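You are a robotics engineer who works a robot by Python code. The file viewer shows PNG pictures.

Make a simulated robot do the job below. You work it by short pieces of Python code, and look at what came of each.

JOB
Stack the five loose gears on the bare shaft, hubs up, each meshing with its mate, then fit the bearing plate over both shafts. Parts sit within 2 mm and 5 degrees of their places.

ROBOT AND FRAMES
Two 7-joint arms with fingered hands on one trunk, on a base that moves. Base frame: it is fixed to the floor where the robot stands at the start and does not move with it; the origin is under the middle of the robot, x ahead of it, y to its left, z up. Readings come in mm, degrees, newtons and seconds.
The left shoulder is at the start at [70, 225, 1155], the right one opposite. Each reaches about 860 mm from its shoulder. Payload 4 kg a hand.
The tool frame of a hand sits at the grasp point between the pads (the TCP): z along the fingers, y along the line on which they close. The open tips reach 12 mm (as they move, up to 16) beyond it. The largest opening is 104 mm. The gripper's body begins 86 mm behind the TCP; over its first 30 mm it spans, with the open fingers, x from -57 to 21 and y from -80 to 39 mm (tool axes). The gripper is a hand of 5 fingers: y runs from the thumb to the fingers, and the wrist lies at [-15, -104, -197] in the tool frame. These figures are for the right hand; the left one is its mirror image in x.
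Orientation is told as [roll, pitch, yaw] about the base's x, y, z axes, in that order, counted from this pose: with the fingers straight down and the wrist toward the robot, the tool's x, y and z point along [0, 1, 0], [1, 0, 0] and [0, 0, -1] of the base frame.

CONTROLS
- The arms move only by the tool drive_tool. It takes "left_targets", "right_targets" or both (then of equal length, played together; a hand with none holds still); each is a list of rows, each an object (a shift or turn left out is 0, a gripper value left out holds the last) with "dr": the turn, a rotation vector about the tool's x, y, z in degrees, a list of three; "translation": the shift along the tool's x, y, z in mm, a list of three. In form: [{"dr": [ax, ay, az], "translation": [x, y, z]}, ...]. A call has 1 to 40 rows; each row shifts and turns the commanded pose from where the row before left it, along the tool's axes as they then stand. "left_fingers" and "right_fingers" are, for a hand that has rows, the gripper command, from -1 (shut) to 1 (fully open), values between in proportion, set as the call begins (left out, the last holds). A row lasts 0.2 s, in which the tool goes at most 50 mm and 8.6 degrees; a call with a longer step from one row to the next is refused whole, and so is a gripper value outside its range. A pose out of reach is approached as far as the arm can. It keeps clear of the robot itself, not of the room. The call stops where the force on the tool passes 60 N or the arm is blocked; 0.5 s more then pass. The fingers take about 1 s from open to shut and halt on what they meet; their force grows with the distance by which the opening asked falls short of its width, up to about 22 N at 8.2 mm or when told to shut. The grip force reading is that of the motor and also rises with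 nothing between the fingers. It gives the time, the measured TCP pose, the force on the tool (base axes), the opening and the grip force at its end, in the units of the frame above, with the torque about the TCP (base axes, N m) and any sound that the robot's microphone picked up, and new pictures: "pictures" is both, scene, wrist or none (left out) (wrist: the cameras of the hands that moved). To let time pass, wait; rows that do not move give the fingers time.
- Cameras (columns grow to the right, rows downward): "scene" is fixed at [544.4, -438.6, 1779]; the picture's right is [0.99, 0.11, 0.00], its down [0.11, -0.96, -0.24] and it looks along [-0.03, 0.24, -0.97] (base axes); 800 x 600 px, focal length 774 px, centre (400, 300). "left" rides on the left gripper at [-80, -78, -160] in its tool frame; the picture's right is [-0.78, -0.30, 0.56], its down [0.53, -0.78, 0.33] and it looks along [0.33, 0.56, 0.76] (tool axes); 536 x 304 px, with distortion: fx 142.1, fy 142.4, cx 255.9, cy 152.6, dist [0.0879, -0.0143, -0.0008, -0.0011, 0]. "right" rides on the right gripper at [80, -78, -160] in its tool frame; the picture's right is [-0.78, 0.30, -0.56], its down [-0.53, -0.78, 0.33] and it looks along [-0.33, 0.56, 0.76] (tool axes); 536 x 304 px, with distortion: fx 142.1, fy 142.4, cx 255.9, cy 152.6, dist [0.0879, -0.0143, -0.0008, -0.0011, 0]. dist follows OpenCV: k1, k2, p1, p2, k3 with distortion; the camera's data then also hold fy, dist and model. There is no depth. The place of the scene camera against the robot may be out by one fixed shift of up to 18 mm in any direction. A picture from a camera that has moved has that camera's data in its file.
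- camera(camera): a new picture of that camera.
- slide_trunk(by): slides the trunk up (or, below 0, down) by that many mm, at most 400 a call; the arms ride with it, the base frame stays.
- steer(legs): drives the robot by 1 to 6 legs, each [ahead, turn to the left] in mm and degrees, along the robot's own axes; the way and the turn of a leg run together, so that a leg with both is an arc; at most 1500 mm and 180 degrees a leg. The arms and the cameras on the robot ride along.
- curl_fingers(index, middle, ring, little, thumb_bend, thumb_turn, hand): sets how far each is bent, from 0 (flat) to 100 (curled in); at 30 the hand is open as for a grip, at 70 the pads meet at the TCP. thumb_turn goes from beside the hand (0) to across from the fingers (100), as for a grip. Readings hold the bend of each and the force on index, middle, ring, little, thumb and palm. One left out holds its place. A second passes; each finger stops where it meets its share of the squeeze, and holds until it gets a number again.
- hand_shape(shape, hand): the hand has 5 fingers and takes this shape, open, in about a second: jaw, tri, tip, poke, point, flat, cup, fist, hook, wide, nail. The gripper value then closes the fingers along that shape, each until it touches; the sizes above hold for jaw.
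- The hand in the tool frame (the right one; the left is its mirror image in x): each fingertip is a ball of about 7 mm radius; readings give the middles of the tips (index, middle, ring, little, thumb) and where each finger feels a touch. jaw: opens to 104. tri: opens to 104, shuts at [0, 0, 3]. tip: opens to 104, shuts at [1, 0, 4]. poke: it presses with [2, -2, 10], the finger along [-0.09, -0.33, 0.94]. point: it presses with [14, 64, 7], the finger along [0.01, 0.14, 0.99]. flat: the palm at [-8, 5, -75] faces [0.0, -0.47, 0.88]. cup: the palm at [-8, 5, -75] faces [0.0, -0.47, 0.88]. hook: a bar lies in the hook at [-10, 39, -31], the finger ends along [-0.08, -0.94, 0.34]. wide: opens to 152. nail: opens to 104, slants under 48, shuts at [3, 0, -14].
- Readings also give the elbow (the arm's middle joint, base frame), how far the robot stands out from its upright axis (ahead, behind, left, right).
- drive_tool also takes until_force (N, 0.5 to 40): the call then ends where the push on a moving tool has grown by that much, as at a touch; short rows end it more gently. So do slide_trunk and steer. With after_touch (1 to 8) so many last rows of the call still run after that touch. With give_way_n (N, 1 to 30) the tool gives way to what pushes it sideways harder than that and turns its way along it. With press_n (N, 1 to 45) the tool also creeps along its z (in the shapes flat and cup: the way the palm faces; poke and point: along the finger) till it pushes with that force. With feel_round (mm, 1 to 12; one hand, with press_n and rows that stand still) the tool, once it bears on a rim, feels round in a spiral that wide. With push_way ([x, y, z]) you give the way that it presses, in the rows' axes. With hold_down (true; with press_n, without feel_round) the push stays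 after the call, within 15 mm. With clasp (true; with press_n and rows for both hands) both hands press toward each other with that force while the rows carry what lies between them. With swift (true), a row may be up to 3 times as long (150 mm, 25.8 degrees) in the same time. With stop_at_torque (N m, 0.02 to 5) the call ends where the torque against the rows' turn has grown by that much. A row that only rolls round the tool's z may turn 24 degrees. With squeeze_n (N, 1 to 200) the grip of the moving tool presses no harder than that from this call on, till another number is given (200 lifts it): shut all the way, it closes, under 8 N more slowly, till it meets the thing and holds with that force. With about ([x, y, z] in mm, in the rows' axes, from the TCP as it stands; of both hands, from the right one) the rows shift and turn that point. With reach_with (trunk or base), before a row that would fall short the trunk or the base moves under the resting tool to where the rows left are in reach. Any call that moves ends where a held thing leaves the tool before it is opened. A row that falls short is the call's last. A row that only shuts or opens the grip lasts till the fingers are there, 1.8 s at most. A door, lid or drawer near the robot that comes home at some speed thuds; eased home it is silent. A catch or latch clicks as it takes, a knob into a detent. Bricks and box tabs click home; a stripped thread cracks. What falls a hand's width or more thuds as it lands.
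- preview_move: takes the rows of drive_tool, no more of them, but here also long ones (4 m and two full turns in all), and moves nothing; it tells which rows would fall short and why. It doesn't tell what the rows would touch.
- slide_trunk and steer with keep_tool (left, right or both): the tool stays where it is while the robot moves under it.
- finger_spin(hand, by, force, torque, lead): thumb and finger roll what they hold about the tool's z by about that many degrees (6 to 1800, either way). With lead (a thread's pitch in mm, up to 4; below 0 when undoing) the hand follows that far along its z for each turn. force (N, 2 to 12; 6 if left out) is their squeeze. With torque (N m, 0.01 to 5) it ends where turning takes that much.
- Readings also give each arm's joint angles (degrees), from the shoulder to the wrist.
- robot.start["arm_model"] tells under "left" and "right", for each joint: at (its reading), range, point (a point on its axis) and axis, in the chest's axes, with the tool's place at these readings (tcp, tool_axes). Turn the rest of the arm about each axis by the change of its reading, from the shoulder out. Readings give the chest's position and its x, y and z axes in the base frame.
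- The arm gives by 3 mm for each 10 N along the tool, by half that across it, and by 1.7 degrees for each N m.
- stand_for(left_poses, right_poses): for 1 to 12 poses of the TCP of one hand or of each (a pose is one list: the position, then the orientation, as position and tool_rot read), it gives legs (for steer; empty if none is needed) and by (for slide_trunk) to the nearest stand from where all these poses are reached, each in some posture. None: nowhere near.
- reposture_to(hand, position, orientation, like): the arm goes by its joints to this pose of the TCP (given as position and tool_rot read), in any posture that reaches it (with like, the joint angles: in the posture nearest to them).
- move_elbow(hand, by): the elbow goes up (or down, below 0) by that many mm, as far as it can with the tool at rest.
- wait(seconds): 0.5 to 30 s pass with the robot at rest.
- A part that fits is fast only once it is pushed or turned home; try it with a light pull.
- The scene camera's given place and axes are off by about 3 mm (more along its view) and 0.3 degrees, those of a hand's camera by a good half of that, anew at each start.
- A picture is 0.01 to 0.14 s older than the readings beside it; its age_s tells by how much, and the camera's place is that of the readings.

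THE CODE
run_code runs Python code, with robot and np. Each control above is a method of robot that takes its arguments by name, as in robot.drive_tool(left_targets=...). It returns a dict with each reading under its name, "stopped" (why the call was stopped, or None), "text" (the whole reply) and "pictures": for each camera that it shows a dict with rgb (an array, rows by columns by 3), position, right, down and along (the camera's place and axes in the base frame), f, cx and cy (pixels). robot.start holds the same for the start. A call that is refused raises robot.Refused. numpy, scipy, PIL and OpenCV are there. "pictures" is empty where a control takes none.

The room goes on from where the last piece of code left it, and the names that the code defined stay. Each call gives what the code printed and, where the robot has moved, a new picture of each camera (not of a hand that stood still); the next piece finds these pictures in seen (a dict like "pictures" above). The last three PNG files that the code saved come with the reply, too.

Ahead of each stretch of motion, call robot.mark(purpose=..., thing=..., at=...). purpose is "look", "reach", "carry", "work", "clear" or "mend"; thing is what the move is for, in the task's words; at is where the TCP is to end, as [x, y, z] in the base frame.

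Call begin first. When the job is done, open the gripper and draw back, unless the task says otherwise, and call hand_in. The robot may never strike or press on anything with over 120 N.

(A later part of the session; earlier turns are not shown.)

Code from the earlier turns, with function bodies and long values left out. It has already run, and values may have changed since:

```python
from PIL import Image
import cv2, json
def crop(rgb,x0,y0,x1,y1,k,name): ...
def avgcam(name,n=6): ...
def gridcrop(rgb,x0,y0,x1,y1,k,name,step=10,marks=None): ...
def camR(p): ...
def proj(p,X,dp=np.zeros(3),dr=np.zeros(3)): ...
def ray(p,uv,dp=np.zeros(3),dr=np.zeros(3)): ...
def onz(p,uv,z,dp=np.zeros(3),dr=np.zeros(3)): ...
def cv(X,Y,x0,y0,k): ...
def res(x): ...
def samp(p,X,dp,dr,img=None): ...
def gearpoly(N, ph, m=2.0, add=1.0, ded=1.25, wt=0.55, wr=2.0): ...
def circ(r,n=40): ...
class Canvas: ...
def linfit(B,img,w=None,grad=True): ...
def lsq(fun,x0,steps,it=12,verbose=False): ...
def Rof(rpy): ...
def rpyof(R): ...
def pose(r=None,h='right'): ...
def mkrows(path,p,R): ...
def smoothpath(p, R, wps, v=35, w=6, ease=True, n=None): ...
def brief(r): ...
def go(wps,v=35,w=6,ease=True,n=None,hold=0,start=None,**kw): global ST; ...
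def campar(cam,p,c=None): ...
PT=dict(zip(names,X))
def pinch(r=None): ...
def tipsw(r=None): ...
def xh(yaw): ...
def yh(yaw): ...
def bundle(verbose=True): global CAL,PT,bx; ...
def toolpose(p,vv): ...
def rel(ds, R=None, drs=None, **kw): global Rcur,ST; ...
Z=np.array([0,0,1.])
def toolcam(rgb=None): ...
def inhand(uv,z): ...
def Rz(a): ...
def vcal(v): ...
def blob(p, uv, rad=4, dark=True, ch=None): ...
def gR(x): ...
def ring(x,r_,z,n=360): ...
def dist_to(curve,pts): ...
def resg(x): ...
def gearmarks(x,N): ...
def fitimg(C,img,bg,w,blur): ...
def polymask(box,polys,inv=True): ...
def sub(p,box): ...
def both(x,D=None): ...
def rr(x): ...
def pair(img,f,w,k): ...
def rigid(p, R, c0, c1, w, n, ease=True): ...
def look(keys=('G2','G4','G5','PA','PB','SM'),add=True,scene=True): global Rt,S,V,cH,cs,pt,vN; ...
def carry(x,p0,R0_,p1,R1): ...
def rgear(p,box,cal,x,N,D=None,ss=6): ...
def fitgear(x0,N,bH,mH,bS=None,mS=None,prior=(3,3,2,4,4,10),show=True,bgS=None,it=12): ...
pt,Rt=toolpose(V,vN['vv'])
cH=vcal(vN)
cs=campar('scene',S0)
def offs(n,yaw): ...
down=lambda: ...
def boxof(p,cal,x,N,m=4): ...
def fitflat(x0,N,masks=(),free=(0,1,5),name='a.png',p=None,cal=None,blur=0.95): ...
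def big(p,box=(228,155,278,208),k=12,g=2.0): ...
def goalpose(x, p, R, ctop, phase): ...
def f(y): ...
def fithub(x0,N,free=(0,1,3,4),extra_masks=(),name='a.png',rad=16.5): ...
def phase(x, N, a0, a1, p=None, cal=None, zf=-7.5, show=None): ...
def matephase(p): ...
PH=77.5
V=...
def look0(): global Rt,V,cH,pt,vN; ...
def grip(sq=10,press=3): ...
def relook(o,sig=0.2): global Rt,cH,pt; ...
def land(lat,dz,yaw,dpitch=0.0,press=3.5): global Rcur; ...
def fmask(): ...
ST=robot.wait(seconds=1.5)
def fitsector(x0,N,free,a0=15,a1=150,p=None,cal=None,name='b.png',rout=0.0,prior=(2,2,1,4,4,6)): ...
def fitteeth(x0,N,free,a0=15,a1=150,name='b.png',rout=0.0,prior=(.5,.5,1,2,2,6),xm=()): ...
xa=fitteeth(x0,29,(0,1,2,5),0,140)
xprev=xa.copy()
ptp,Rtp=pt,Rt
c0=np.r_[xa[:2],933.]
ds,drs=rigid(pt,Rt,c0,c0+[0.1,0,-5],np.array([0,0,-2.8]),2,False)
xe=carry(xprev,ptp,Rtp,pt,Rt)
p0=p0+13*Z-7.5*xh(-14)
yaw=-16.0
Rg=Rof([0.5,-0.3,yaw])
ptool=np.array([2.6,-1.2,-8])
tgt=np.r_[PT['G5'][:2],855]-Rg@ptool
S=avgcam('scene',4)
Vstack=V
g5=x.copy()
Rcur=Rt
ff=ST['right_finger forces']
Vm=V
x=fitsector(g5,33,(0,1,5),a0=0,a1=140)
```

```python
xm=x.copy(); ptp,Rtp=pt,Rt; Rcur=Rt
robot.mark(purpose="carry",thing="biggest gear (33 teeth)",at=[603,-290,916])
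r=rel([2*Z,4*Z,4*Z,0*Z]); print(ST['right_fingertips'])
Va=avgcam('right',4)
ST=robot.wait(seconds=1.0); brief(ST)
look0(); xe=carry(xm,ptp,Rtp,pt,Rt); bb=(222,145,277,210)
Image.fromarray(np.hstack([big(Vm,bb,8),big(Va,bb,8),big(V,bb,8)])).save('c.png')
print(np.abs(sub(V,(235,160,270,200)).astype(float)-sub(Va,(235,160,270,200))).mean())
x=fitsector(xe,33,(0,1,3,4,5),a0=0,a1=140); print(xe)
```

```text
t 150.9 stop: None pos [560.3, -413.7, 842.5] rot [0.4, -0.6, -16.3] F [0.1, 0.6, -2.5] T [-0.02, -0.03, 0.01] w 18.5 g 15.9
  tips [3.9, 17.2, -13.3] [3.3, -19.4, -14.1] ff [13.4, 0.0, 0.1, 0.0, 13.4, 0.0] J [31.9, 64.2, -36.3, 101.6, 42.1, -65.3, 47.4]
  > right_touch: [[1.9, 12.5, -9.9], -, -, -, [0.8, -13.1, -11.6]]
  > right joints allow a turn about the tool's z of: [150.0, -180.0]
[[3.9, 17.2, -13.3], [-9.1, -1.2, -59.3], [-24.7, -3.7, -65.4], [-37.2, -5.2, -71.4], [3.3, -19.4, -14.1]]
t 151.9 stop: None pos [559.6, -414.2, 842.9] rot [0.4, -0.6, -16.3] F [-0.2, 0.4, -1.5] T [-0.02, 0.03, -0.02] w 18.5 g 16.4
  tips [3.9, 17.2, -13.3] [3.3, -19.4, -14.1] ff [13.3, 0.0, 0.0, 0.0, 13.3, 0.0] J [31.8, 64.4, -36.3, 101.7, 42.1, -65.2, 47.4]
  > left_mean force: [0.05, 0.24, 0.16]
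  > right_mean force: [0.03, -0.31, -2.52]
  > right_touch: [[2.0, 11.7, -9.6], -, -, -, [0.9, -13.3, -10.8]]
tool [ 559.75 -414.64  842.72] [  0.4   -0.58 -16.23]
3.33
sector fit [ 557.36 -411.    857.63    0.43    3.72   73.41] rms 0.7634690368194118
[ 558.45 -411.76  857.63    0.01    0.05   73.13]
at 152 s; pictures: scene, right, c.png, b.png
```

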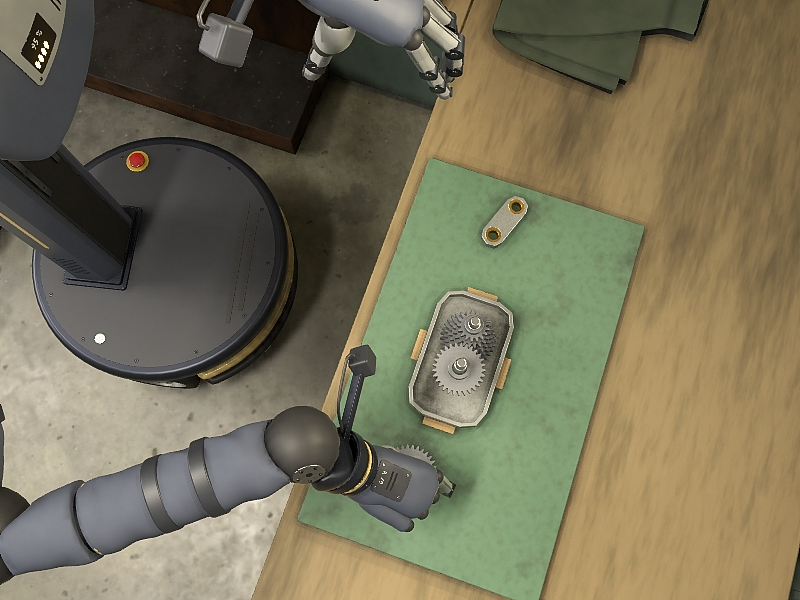

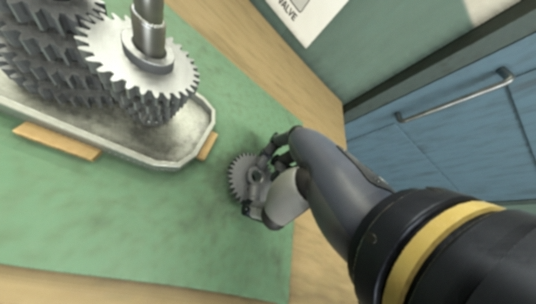

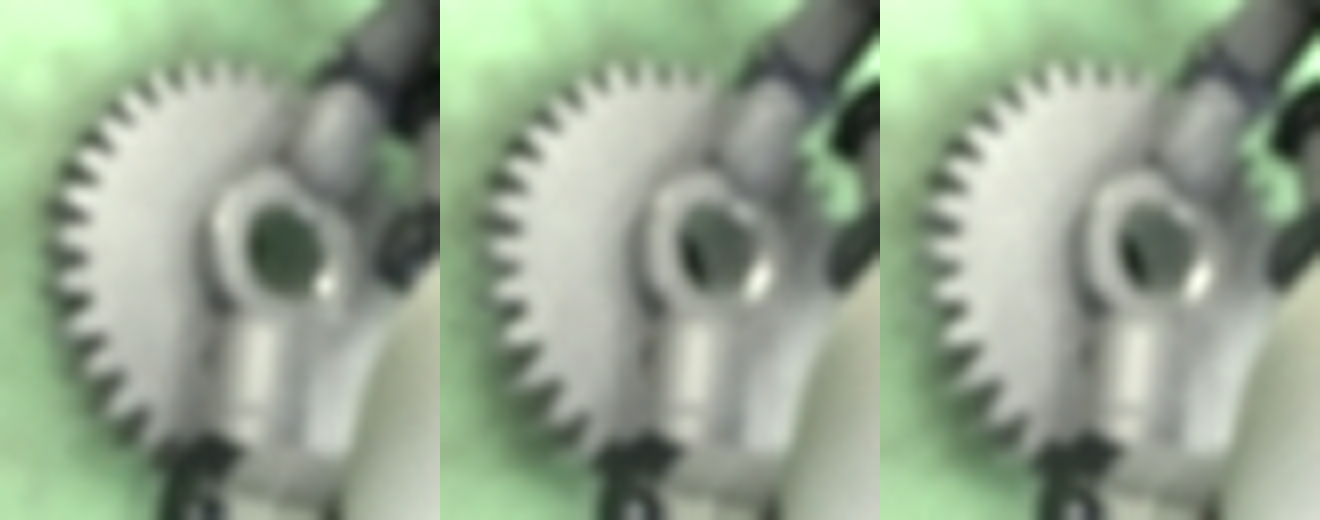

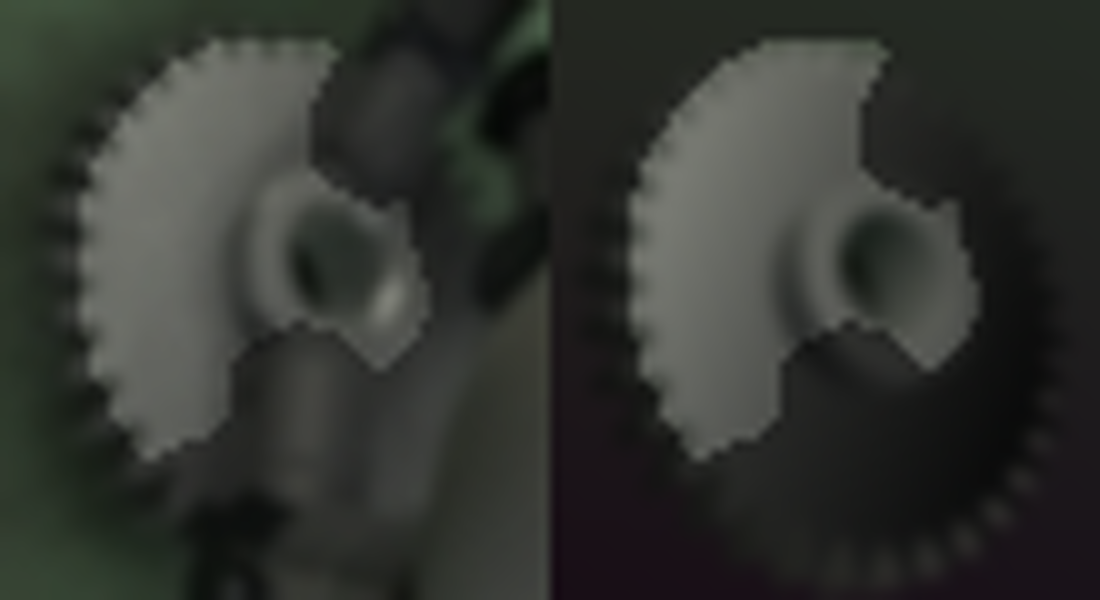

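```python
Vb=V
ST=robot.wait(seconds=1.0); brief(ST)
look0()
def flow(A,B,box):
    a=cv2.resize(sub(A,box).mean(-1).astype(np.float32),None,fx=4,fy=4,interpolation=cv2.INTER_CUBIC); b=cv2.resize(sub(B,box).mean(-1).astype(np.float32),None,fx=4,fy=4,interpolation=cv2.INTER_CUBIC)
    W=np.eye(2,3,dtype=np.float32)
    try: cv2.findTransformECC(a,b,W,cv2.MOTION_TRANSLATION,(3,100,1e-6),None,1)
    except Exception as e: return None
    return (W[:,2]/4).round(2)
for nm,box in {'bore':(249,167,264,183),'teeth left':(226,168,238,186),'teeth top':(238,151,254,160),'thumb':(248,184,260,204)}.items(): print(nm,flow(Vm,Va,box),flow(Va,Vb,box),flow(Vb,V,box))
```

```text
t 152.9 stop: None pos [559.6, -414.3, 842.9] rot [0.4, -0.6, -16.3] F [0.0, 0.0, -2.4] T [-0.02, 0.0, 0.01] w 18.5 g 15.6
  tips [3.9, 17.2, -13.3] [3.3, -19.4, -14.1] ff [13.4, 0.0, 0.0, 0.1, 13.2, 0.0] J [31.8, 64.4, -36.3, 101.7, 42.1, -65.2, 47.4]
  > left_mean force: [0.15, -0.14, 0.05]
  > right_mean force: [-0.25, -0.05, -2.39]
  > right_touch: [[2.0, 12.2, -10.2], -, -, -, [1.1, -11.8, -11.4]]
tool [ 559.8  -414.7   842.72] [  0.4   -0.58 -16.23]
bore [-1.24 -0.12] [0.   0.05] [-0.01 -0.02]
teeth left [-0.88  1.29] [0.02 0.02] [-0.02  0.01]
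teeth top [-1.83  0.4 ] [-0.06 -0.08] [-0.    0.01]
thumb [-0.35 -0.1 ] [-0.02 -0.  ] [-0.01  0.02]
at 153 s; pictures: scene
```

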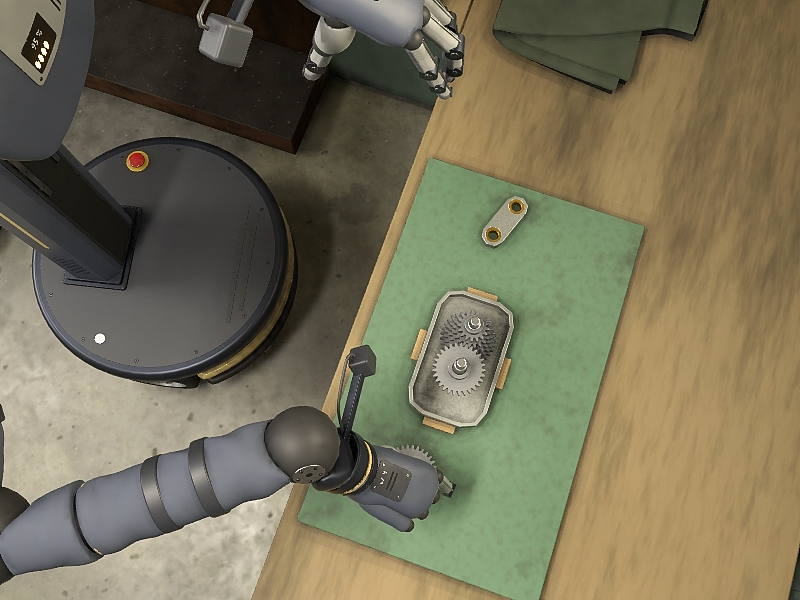

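```python
x0=xe.copy(); x0[2]-=0.8; x0[5]+=2
x=fitsector(x0,33,(0,1,3,4,5),a0=0,a1=140,rout=1.0); print('gear in tool',Rt.T@(x[:3]-pt))
xprev=x.copy(); xprev[3:5]*=0.5; ptp,Rtp=pt,Rt
tg,Rg=goalpose(xprev,pt,Rt,np.r_[PT['SB'][:2],969],PH); print(tg,rpyof(Rg))
r=go([(pt+[1,3,24],Rt),(pt+[14,40,100],Rg),(tg+[-12,-36,9],Rg),(tg,Rg)],v=22,start=(pt,Rt),hold=1); print(ST['right_fingertips'])
Rcur=Rg
look(keys=('PA','PB','SM'),add=False,scene=False); xe=carry(xprev,ptp,Rtp,pt,Rt); print(xe)
xa=fitsector(xe,33,(0,1,3,4,5),a0=0,a1=140); xb=fitsector(xe,33,(0,1,5),a0=0,a1=140,name='c.png')
for q in (xe,xa,xb): print(q[:3]-17*gR(q)[:,2]-PT['SB'],Rt.T@(q[:3]-pt),np.round([np.mean([a[0] for a in phase(q,33,*s_)]) for s_ in [(0,50),(40,100),(90,150)]],1))
bare=np.vstack([np.c_[circ(7.8,16)+PT['SB'][:2],np.full(16,913.8)],np.c_[circ(6,16)+PT['SM'][:2],np.full(16,945.8)]])
gridcrop(np.clip(V['rgb']*1.5,0,255).astype(np.uint8),195,135,295,220,12,'a.png',marks=list(proj(V,np.vstack([gearmarks(xa,33),bare]),*cH)))
```

```text
sector fit [ 557.98 -411.05  856.83    0.94    1.68   74.73] rms 0.8281316499262303
gear in tool [  3.1   -2.62 -14.11]
[ 604.84 -290.93  954.96] [  0.18  -1.52 -13.46]
t 156.0 stop: None pos [604.6, -291.2, 954.2] rot [-0.1, -1.3, -13.4] F [0.1, -0.2, -1.7] T [-0.01, 0.02, 0.02] w 18.2 g 16.2
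  tips [4.5, 16.6, -13.0] [4.3, -18.9, -13.8] ff [13.0, 0.0, 0.0, 0.0, 12.9, 0.0] J [53.6, 46.3, -40.3, 103.4, 38.8, -90.5, 47.9]
  > right_touch: [[2.5, 12.2, -9.7], -, -, -, [1.6, -13.2, -11.5]]
  > right joints allow a turn about the tool's z of: [150.0, -150.0]
[[4.5, 16.6, -13.0], [-9.1, -1.2, -59.3], [-24.7, -3.7, -65.4], [-37.2, -5.2, -71.4], [4.3, -18.9, -13.8]]
px res {'PA': [-0.1, -0.0], 'PB': [0.1, -0.1], 'SM': [0.1, 0.3]} vv [-1.02 -1.13  1.04 -0.04 -0.09 -0.1 ]
tool [ 604.07 -291.79  954.39] [  0.03  -1.21 -13.36]
[ 601.94 -288.11  968.44   -0.08    0.34   77.6 ]
sector fit [ 601.76 -287.63  968.44    0.77   -2.     76.14] rms 0.8506371095592601
sector fit [ 602.23 -288.04  968.44   -0.08    0.34   76.02] rms 0.8600915422074616
[-0.8  -0.87  5.7 ] [  3.1   -2.62 -14.11] [76.1 75.9 75. ]
[-0.28 -0.14  5.71] [  3.52  -2.9  -14.11] [76.6 76.7 75.8]
[-0.51 -0.8   5.7 ] [  3.23  -2.36 -14.1 ] [76.1 76.4 75.5]
at 156 s; pictures: scene, right, b.png, c.png, a.png
```

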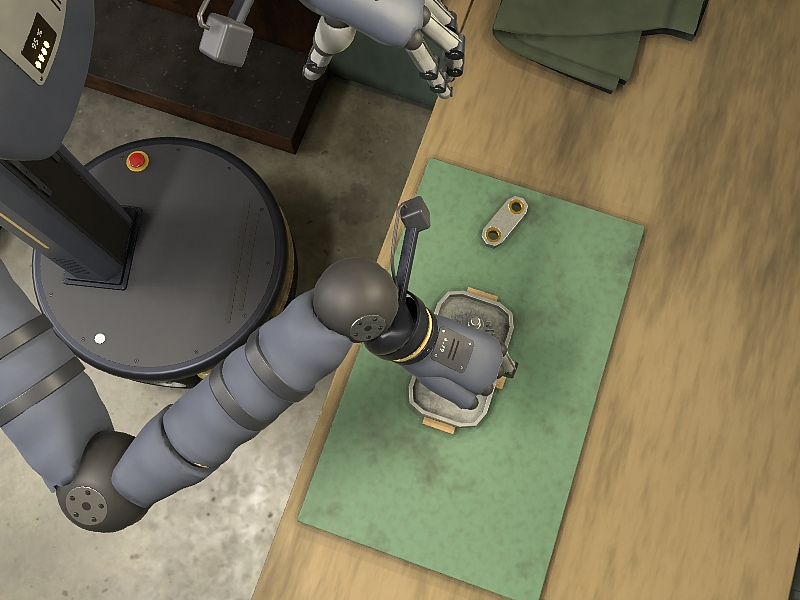

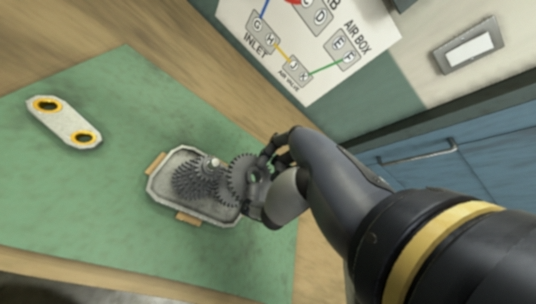

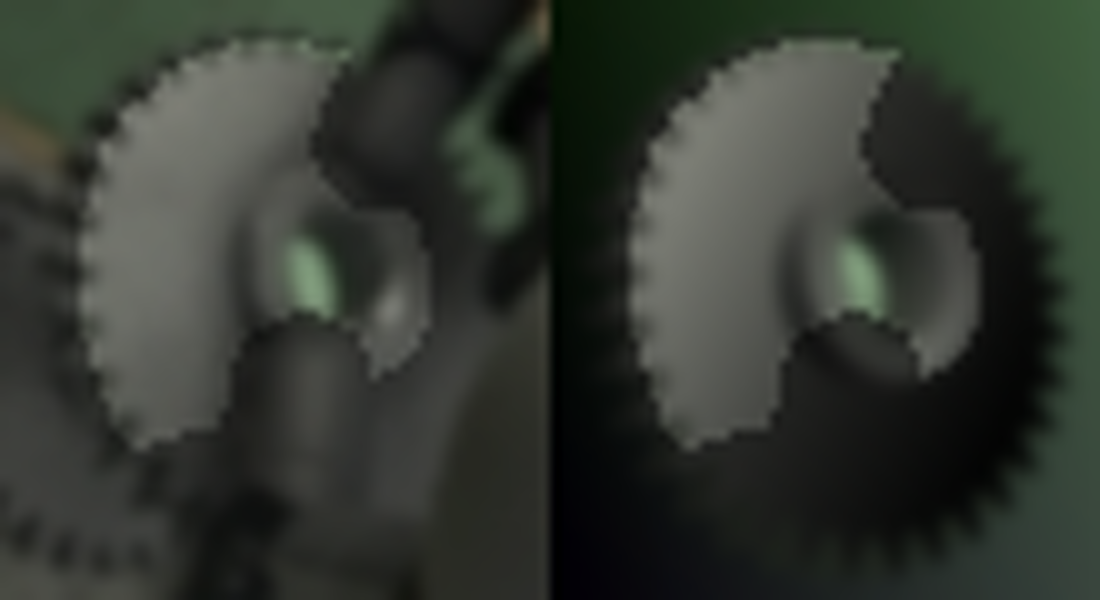

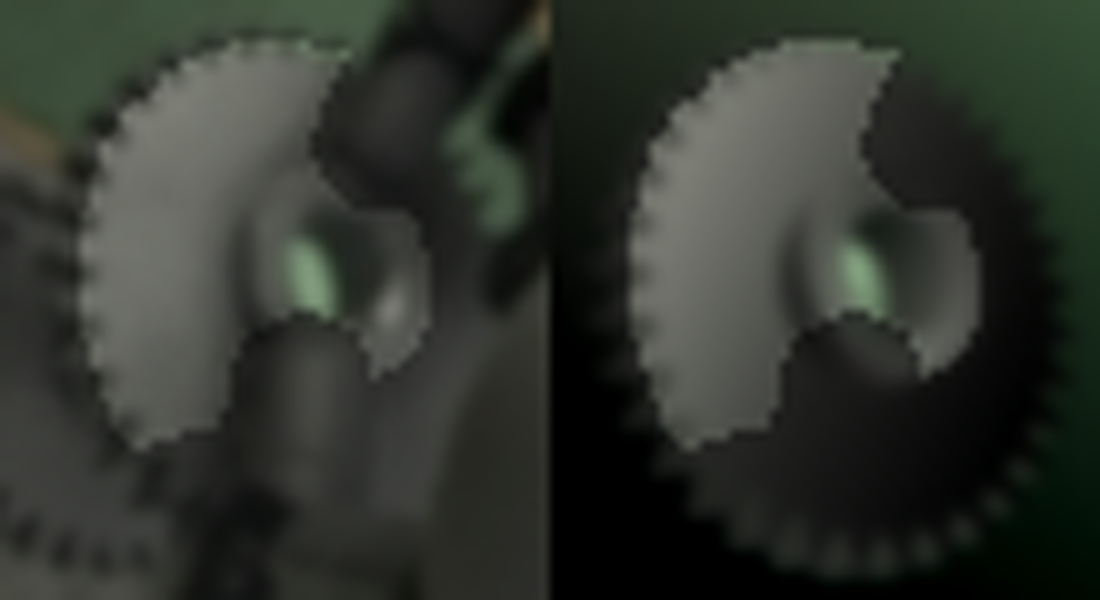

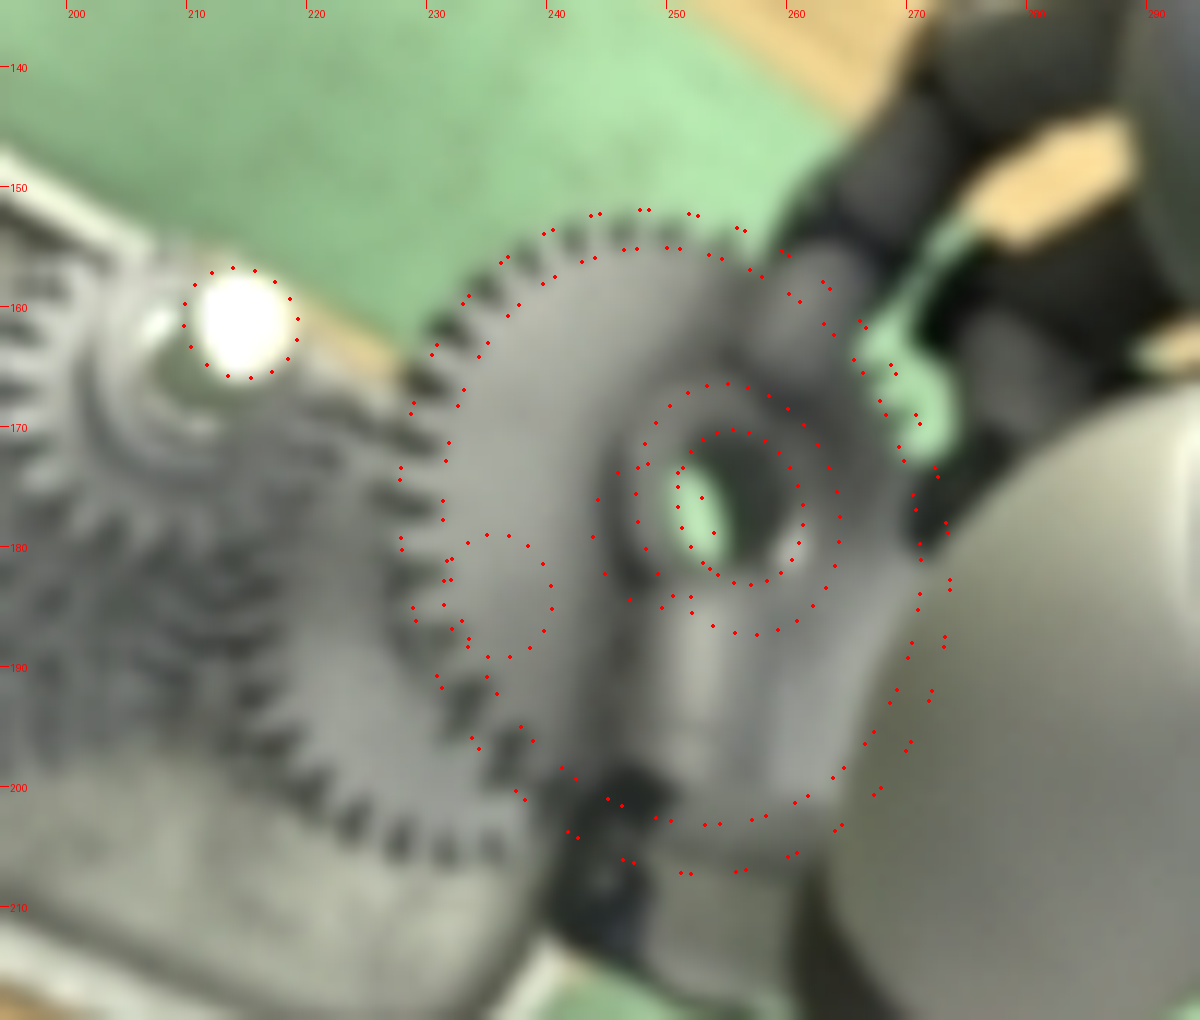

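```python
xprev=0.5*xa+0.5*xb; ptp,Rtp=pt,Rt; Rcur=Rt
cb=xprev[:3]-17*gR(xprev)[:,2]
ds,drs=rigid(pt,Rt,cb,np.r_[PT['SB'][:2]+[0,-0.2],cb[2]-4],np.array([-xprev[3],-xprev[4],77.3-xprev[5]]),2,False)
r=rel(list(ds)+[-3*Z]*6+[-2*Z,-1.5*Z],drs=list(drs)+[0*Z]*8,until_force=4)
look(keys=('PA','PB','SM'),add=False,scene=False); xe=carry(xprev,ptp,Rtp,pt,Rt); print(xe)
x0=xe.copy(); x0[:2]=PT['SB'][:2]; x0[3:5]=0
xa=fitteeth(x0,33,(0,1,2,5),0,140); print(np.round([np.mean([a[0] for a in phase(xa,33,*s_)]) for s_ in [(0,50),(40,100),(90,150)]],1))
xmate=np.r_[PT['SM'][:2],930.7,0,0,77.2+180+180/17]
print('mate',phase(xmate,17,100,250))
gridcrop(np.clip(V['rgb']*1.5,0,255).astype(np.uint8),200,135,280,205,15,'a.png',marks=list(proj(V,np.vstack([gearmarks(xa,33),gearmarks(xmate,17)[:68]]),*cH)))
```

```text
t 158.4 stop: stopped in row 9 (right hand): the force on the tool changed by as much as was asked; the commanded pose now lies on the row's line, as far along as the tool got pos [605.1, -289.8, 935.1] rot [-0.2, -0.7, -12.4] F [-0.7, -0.9, -1.6] T [0.01, 0.01, -0.01] w 18.2 g 15.9
  tips [4.5, 16.6, -13.0] [3.7, -19.0, -14.6] ff [13.1, 0.1, 0.0, 0.0, 14.5, 0.0] J [51.6, 46.2, -40.9, 102.7, 38.1, -88.1, 47.3]
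  > right_touch: [[2.3, 11.7, -10.0], -, -, -, [1.3, -13.6, -10.0]]
  > right joints allow a turn about the tool's z of: [150.0, -150.0]
  > stopped in row 9 (right hand): the force on the tool changed by as much as was asked; the commanded pose now lies on the row's line, as far along as the tool got
px res {'PA': [-0.1, 0.1], 'PB': [0.1, -0.1], 'SM': [0.0, 0.1]} vv [-0.56 -0.08  0.44  0.08 -0.    0.03]
tool [ 604.48 -290.55  934.52] [ -0.16  -0.77 -12.31]
[ 602.45 -286.62  948.58    0.27   -0.35   77.13]
teeth fit [ 602.61 -286.29  947.88    0.      0.     78.87] rms 0.4348192525123684
[77.8 79.2 78.5]
mate [(np.float64(269.63), np.float64(2.9)), (np.float64(269.67), np.float64(3.9)), (np.float64(269.67), np.float64(4.5)), (np.float64(269.6), np.float64(4.4))]
at 158 s; pictures: scene, right, b.png, a.png
```

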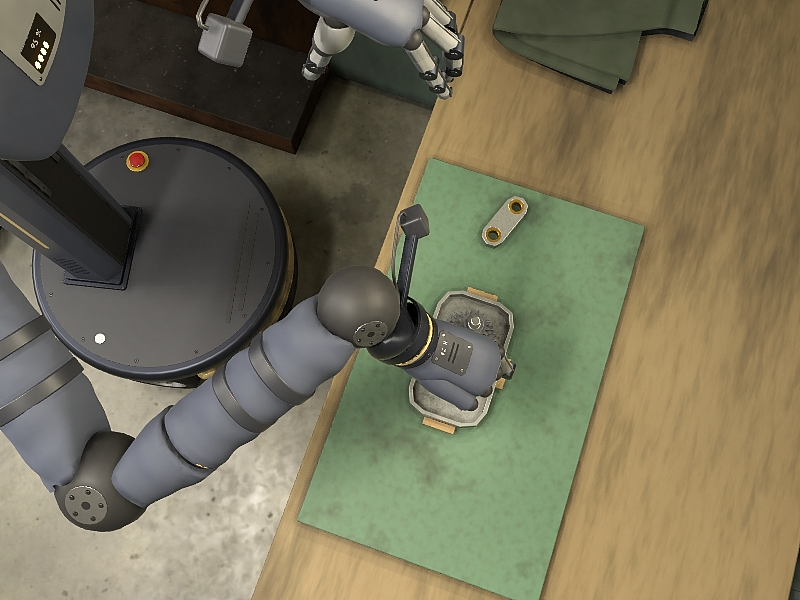

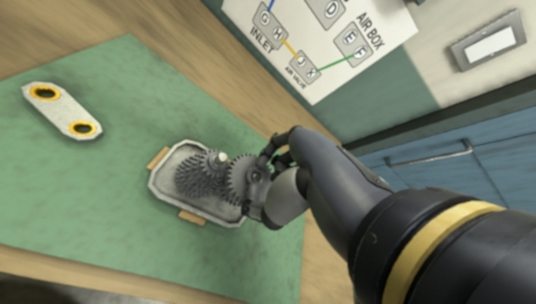

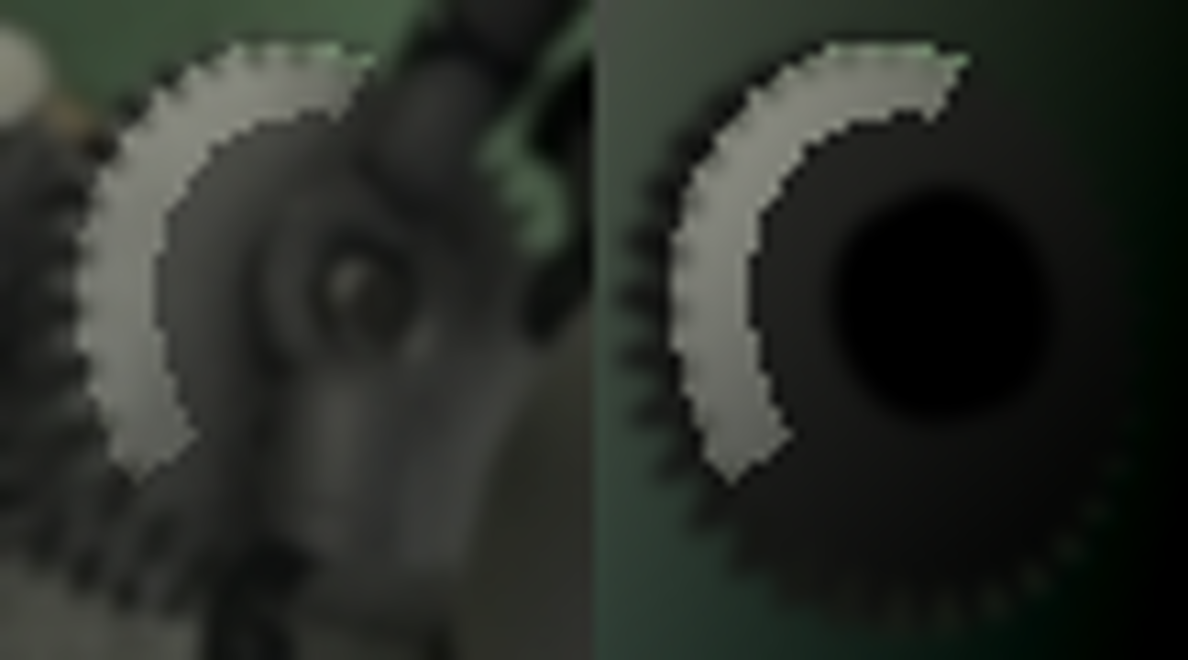

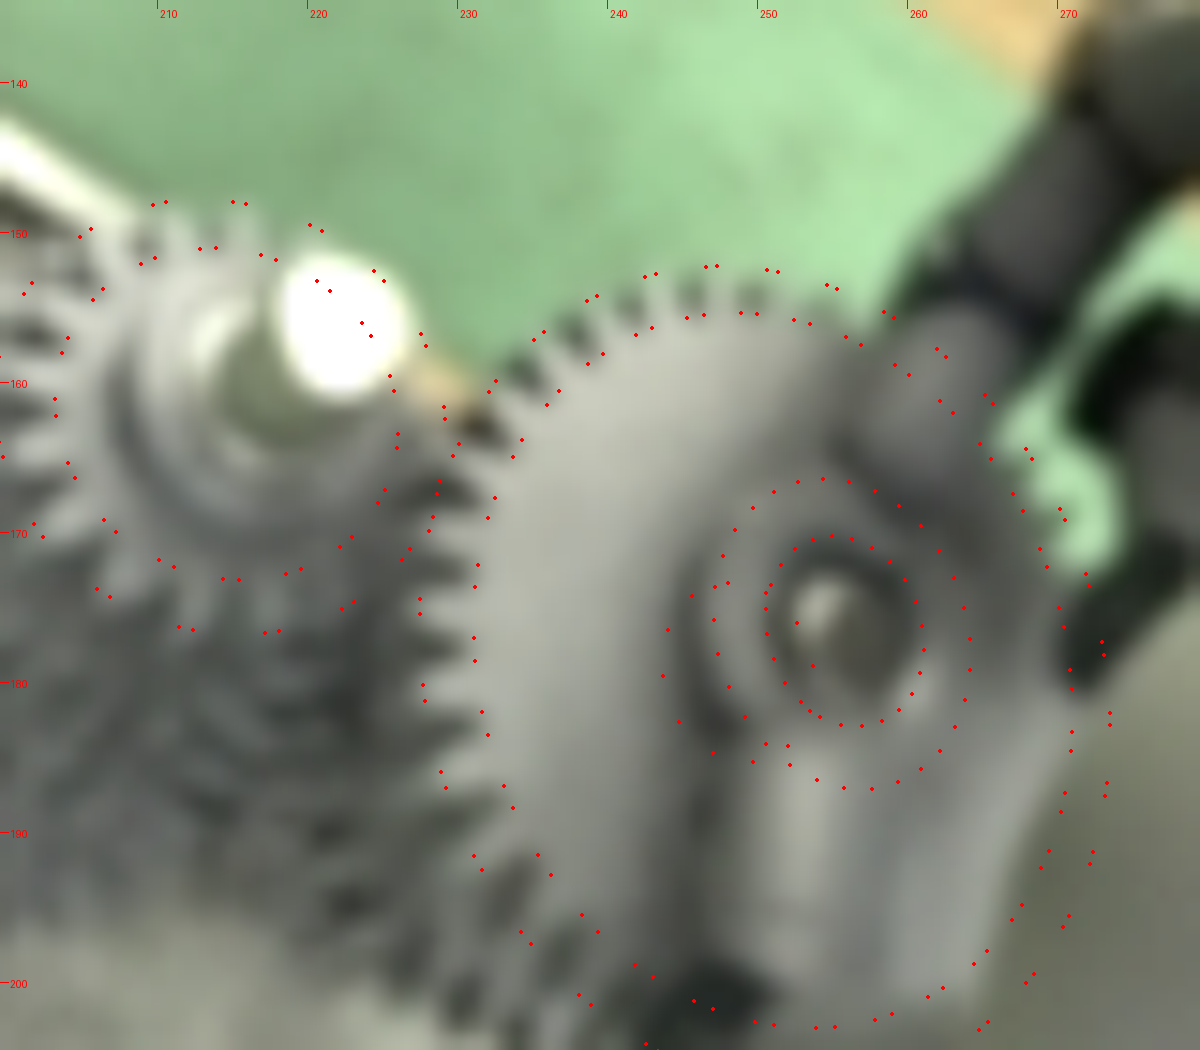

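```python
xprev=xa.copy(); ptp,Rtp=pt,Rt; Rcur=Rt
c0=xa[:3].copy()
ds,drs=rigid(pt,Rt,c0,c0+[-0.2,-0.9,0],np.array([0,0,-1.0]),1,False)
r=rel(list(ds)+[-1.5*Z]*15,drs=list(drs)+[0*Z]*15,until_force=5.5)
look(keys=('PA','PB','SM'),add=False,scene=False); xe=carry(xprev,ptp,Rtp,pt,Rt); print(xe)
gridcrop(np.clip(V['rgb']*1.5,0,255).astype(np.uint8),200,130,280,205,15,'a.png',marks=list(proj(V,np.vstack([gearmarks(xe,33),gearmarks(xmate,17)[:68]]),*cH)))
```

```text
t 162.2 stop: stopped in row 16 (right hand): the force on the tool changed by as much as was asked; the commanded pose now lies on the row's line, as far along as the tool got pos [603.2, -290.9, 917.4] rot [-0.1, -0.7, -13.1] F [-3.5, -0.4, -1.5] T [0.01, 0.01, -0.01] w 18.2 g 16.5
  tips [4.5, 16.6, -13.0] [3.7, -19.0, -14.6] ff [13.0, 0.1, 0.0, 0.1, 16.3, 0.0] J [49.5, 46.2, -41.1, 102.2, 36.5, -86.3, 48.3]
  > right_touch: [[1.6, 11.6, -10.9], -, -, -, [1.7, -12.6, -9.4]]
  > right joints allow a turn about the tool's z of: [150.0, -150.0]
  > stopped in row 16 (right hand): the force on the tool changed by as much as was asked; the commanded pose now lies on the row's line, as far along as the tool got
px res {'PA': [-0.1, -0.0], 'PB': [0.2, -0.1], 'SM': [0.0, 0.2]} vv [-1.28 -0.75  1.   -0.01 -0.04 -0.19]
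tool [ 604.   -292.    917.06] [ -0.06  -0.71 -13.13]
[ 602.2  -287.73  930.43    0.11    0.03   78.05]
at 162 s; pictures: scene, right, a.png
```

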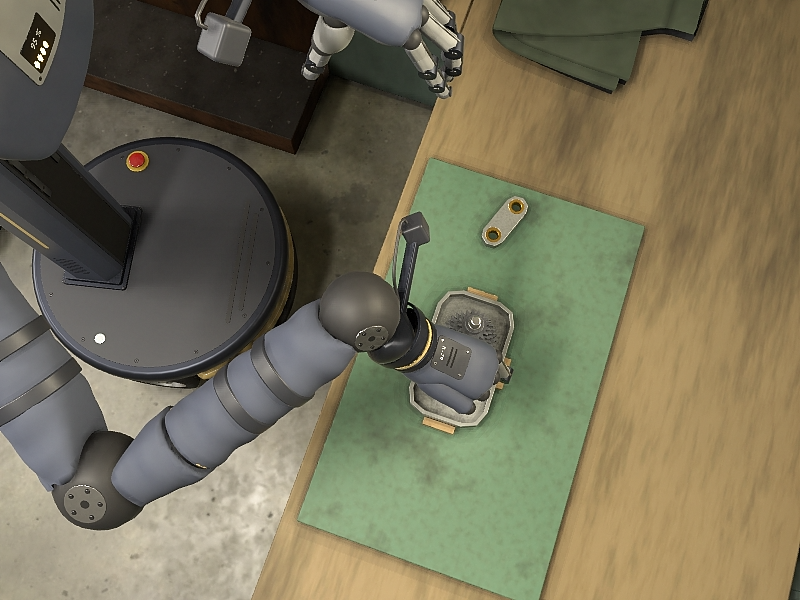

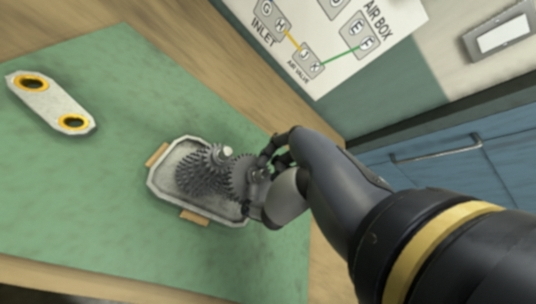

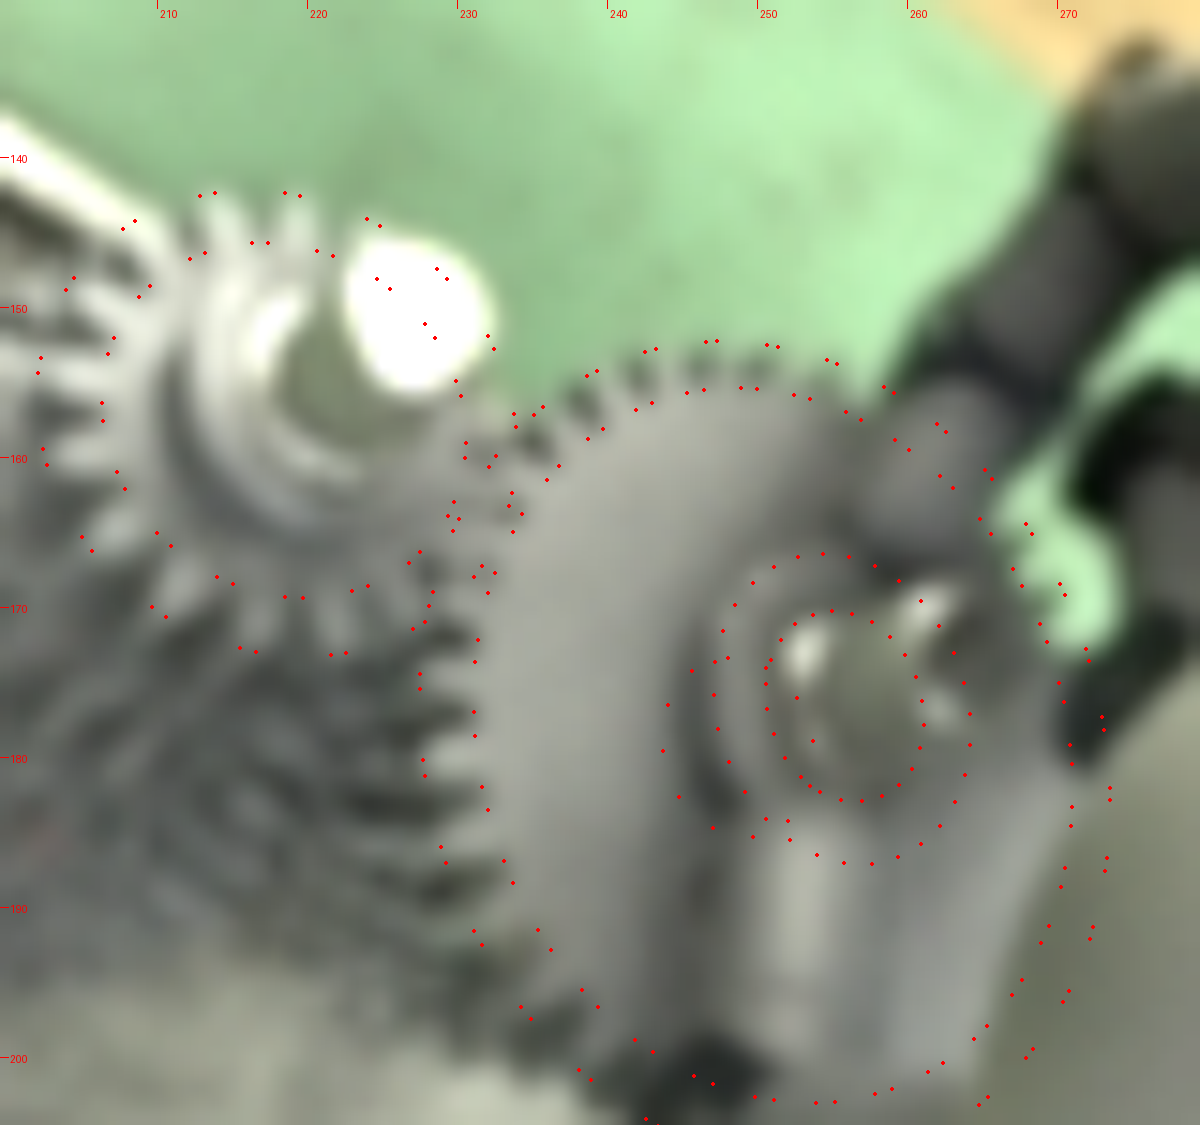

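```python
print(ST['text'])
print(pt, rpyof(Rt))
print({k:np.round(v,2) for k,v in PT.items()})
from PIL import Image
r=robot.camera(camera='scene')
Image.fromarray(r['pictures']['scene']['rgb']).save('scene_now.png')
r=robot.camera(camera='right')
Image.fromarray(r['pictures']['right']['rgb']).resize((1072,608),Image.LANCZOS).save('right_now.png')
```

```text
time: 162.2
left_position: [493.4, -84.0, 1182.5]
left_tool_rot: [0.0, -0.1, 0.1]
left_force: [0.4, 0.4, 0.5]
left_wrist_torque: [-0.02, 0.0, 0.02]
left_width: 103.6
left_grasp_force: 0.0
left_shape: jaw
left_bend: [30.0, 30.0, 30.0, 30.0, 30.0, 97.0]
left_finger forces: [0.0, 0.0, 0.0, 0.0, 0.0, 0.0]
left_fingertips: [[-5.7, 57.7, 3.5], [11.1, 59.1, 3.2], [27.9, 59.3, 0.2], [43.4, 57.4, -19.1], [0.0, -58.7, 1.9]]
left_joint angles: [102.6, -0.3, -62.7, 87.9, 62.1, -113.9, 76.2]
left_elbow: [389.5, 206.0, 1235.0]
right_position: [603.2, -290.9, 917.4]
right_tool_rot: [-0.1, -0.7, -13.1]
right_force: [-3.5, -0.4, -1.5]
right_wrist_torque: [0.01, 0.01, -0.01]
right_width: 18.2
right_grasp_force: 16.5
right_shape: nail
right_bend: [72.0, 100.0, 100.0, 100.0, 50.0, 100.0]
right_finger forces: [13.0, 0.1, 0.0, 0.1, 16.3, 0.0]
right_fingertips: [[4.5, 16.6, -13.0], [-9.1, -1.2, -59.3], [-24.7, -3.7, -65.4], [-37.2, -5.2, -71.4], [3.7, -19.0, -14.6]]
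right_touch: [[1.6, 11.6, -10.9], -, -, -, [1.7, -12.6, -9.4]]
right_joint angles: [49.5, 46.2, -41.1, 102.2, 36.5, -86.3, 48.3]
right_elbow: [261.3, -452.9, 1010.2]
right joints allow a turn about the tool's z of: [150.0, -150.0]
trunk travel left (down, up): [-649.0, 291.0]
robot x, y, heading: [3.6, 2.3, 0.2]
stands out: [664.0, 270.0, 308.0, 536.0]
chest position: [-1.1, -0.2, 1153.7]
chest axes: [[1.0, 0.0, 0.0004], [0.0, 1.0, 0.0002], [-0.0004, -0.0002, 1.0]]
stopped in row 16 (right hand): the force on the tool changed by as much as was asked; the commanded pose now lies on the row's line, as far along as the tool got
[ 604.   -292.    917.06] [ -0.06  -0.71 -13.13]
{'G1': array([ 539.52, -163.09,  848.81]), 'G2': array([ 740.23, -269.42,  848.85]), 'G3': array([ 676.6 , -432.88,  848.96]), 'G4': array([741.7 , -98.05, 848.81]), 'G5': array([ 558.31, -411.88,  848.76]), 'PA': array([661.88, -55.28, 843.04]), 'PB': array([634.83, -97.19, 843.1 ]), 'SM': array([ 613.72, -238.6 ,  945.8 ]), 'SB': array([ 602.64, -287.27,  945.74])}
at 162 s; pictures: scene_now.png, right_now.png
```

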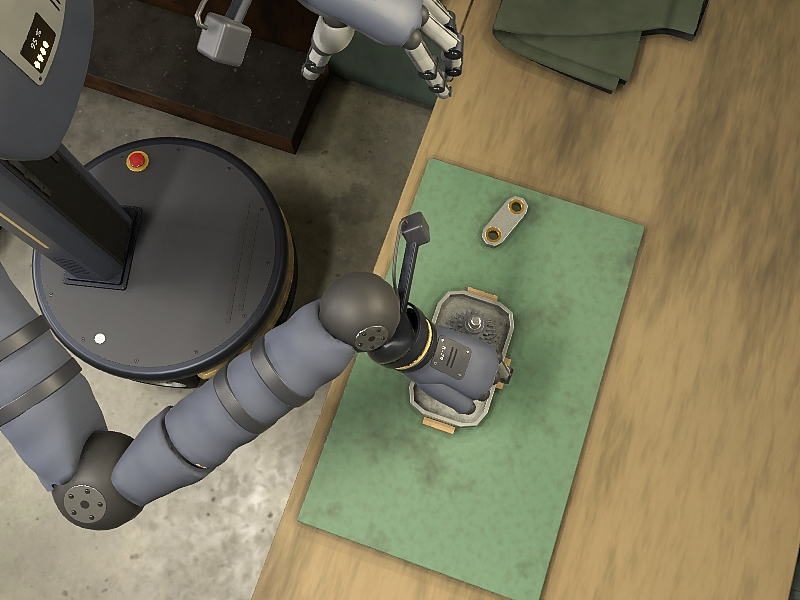

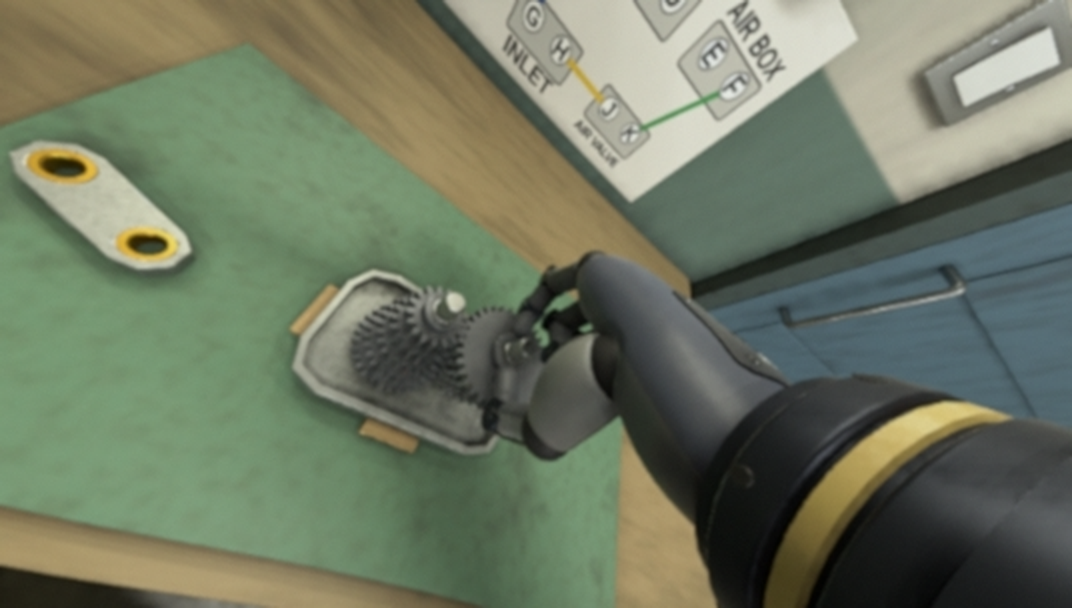

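```python
look(keys=('SM','PA','PB'),add=False)
gridcrop(V['rgb'],0,55,110,145,9,'plate_h.png')
gridcrop(S['rgb'],470,185,545,260,12,'plate_s.png')
```

```text
px res {'SM': [0.0, 0.2], 'PA': [-0.1, -0.0], 'PB': [0.2, -0.1]} vv [-1.27 -0.75  0.99 -0.01 -0.04 -0.18]
tool [ 604.01 -292.    917.06] [ -0.07  -0.71 -13.13]
at 162 s; pictures: plate_h.png, plate_s.png
```

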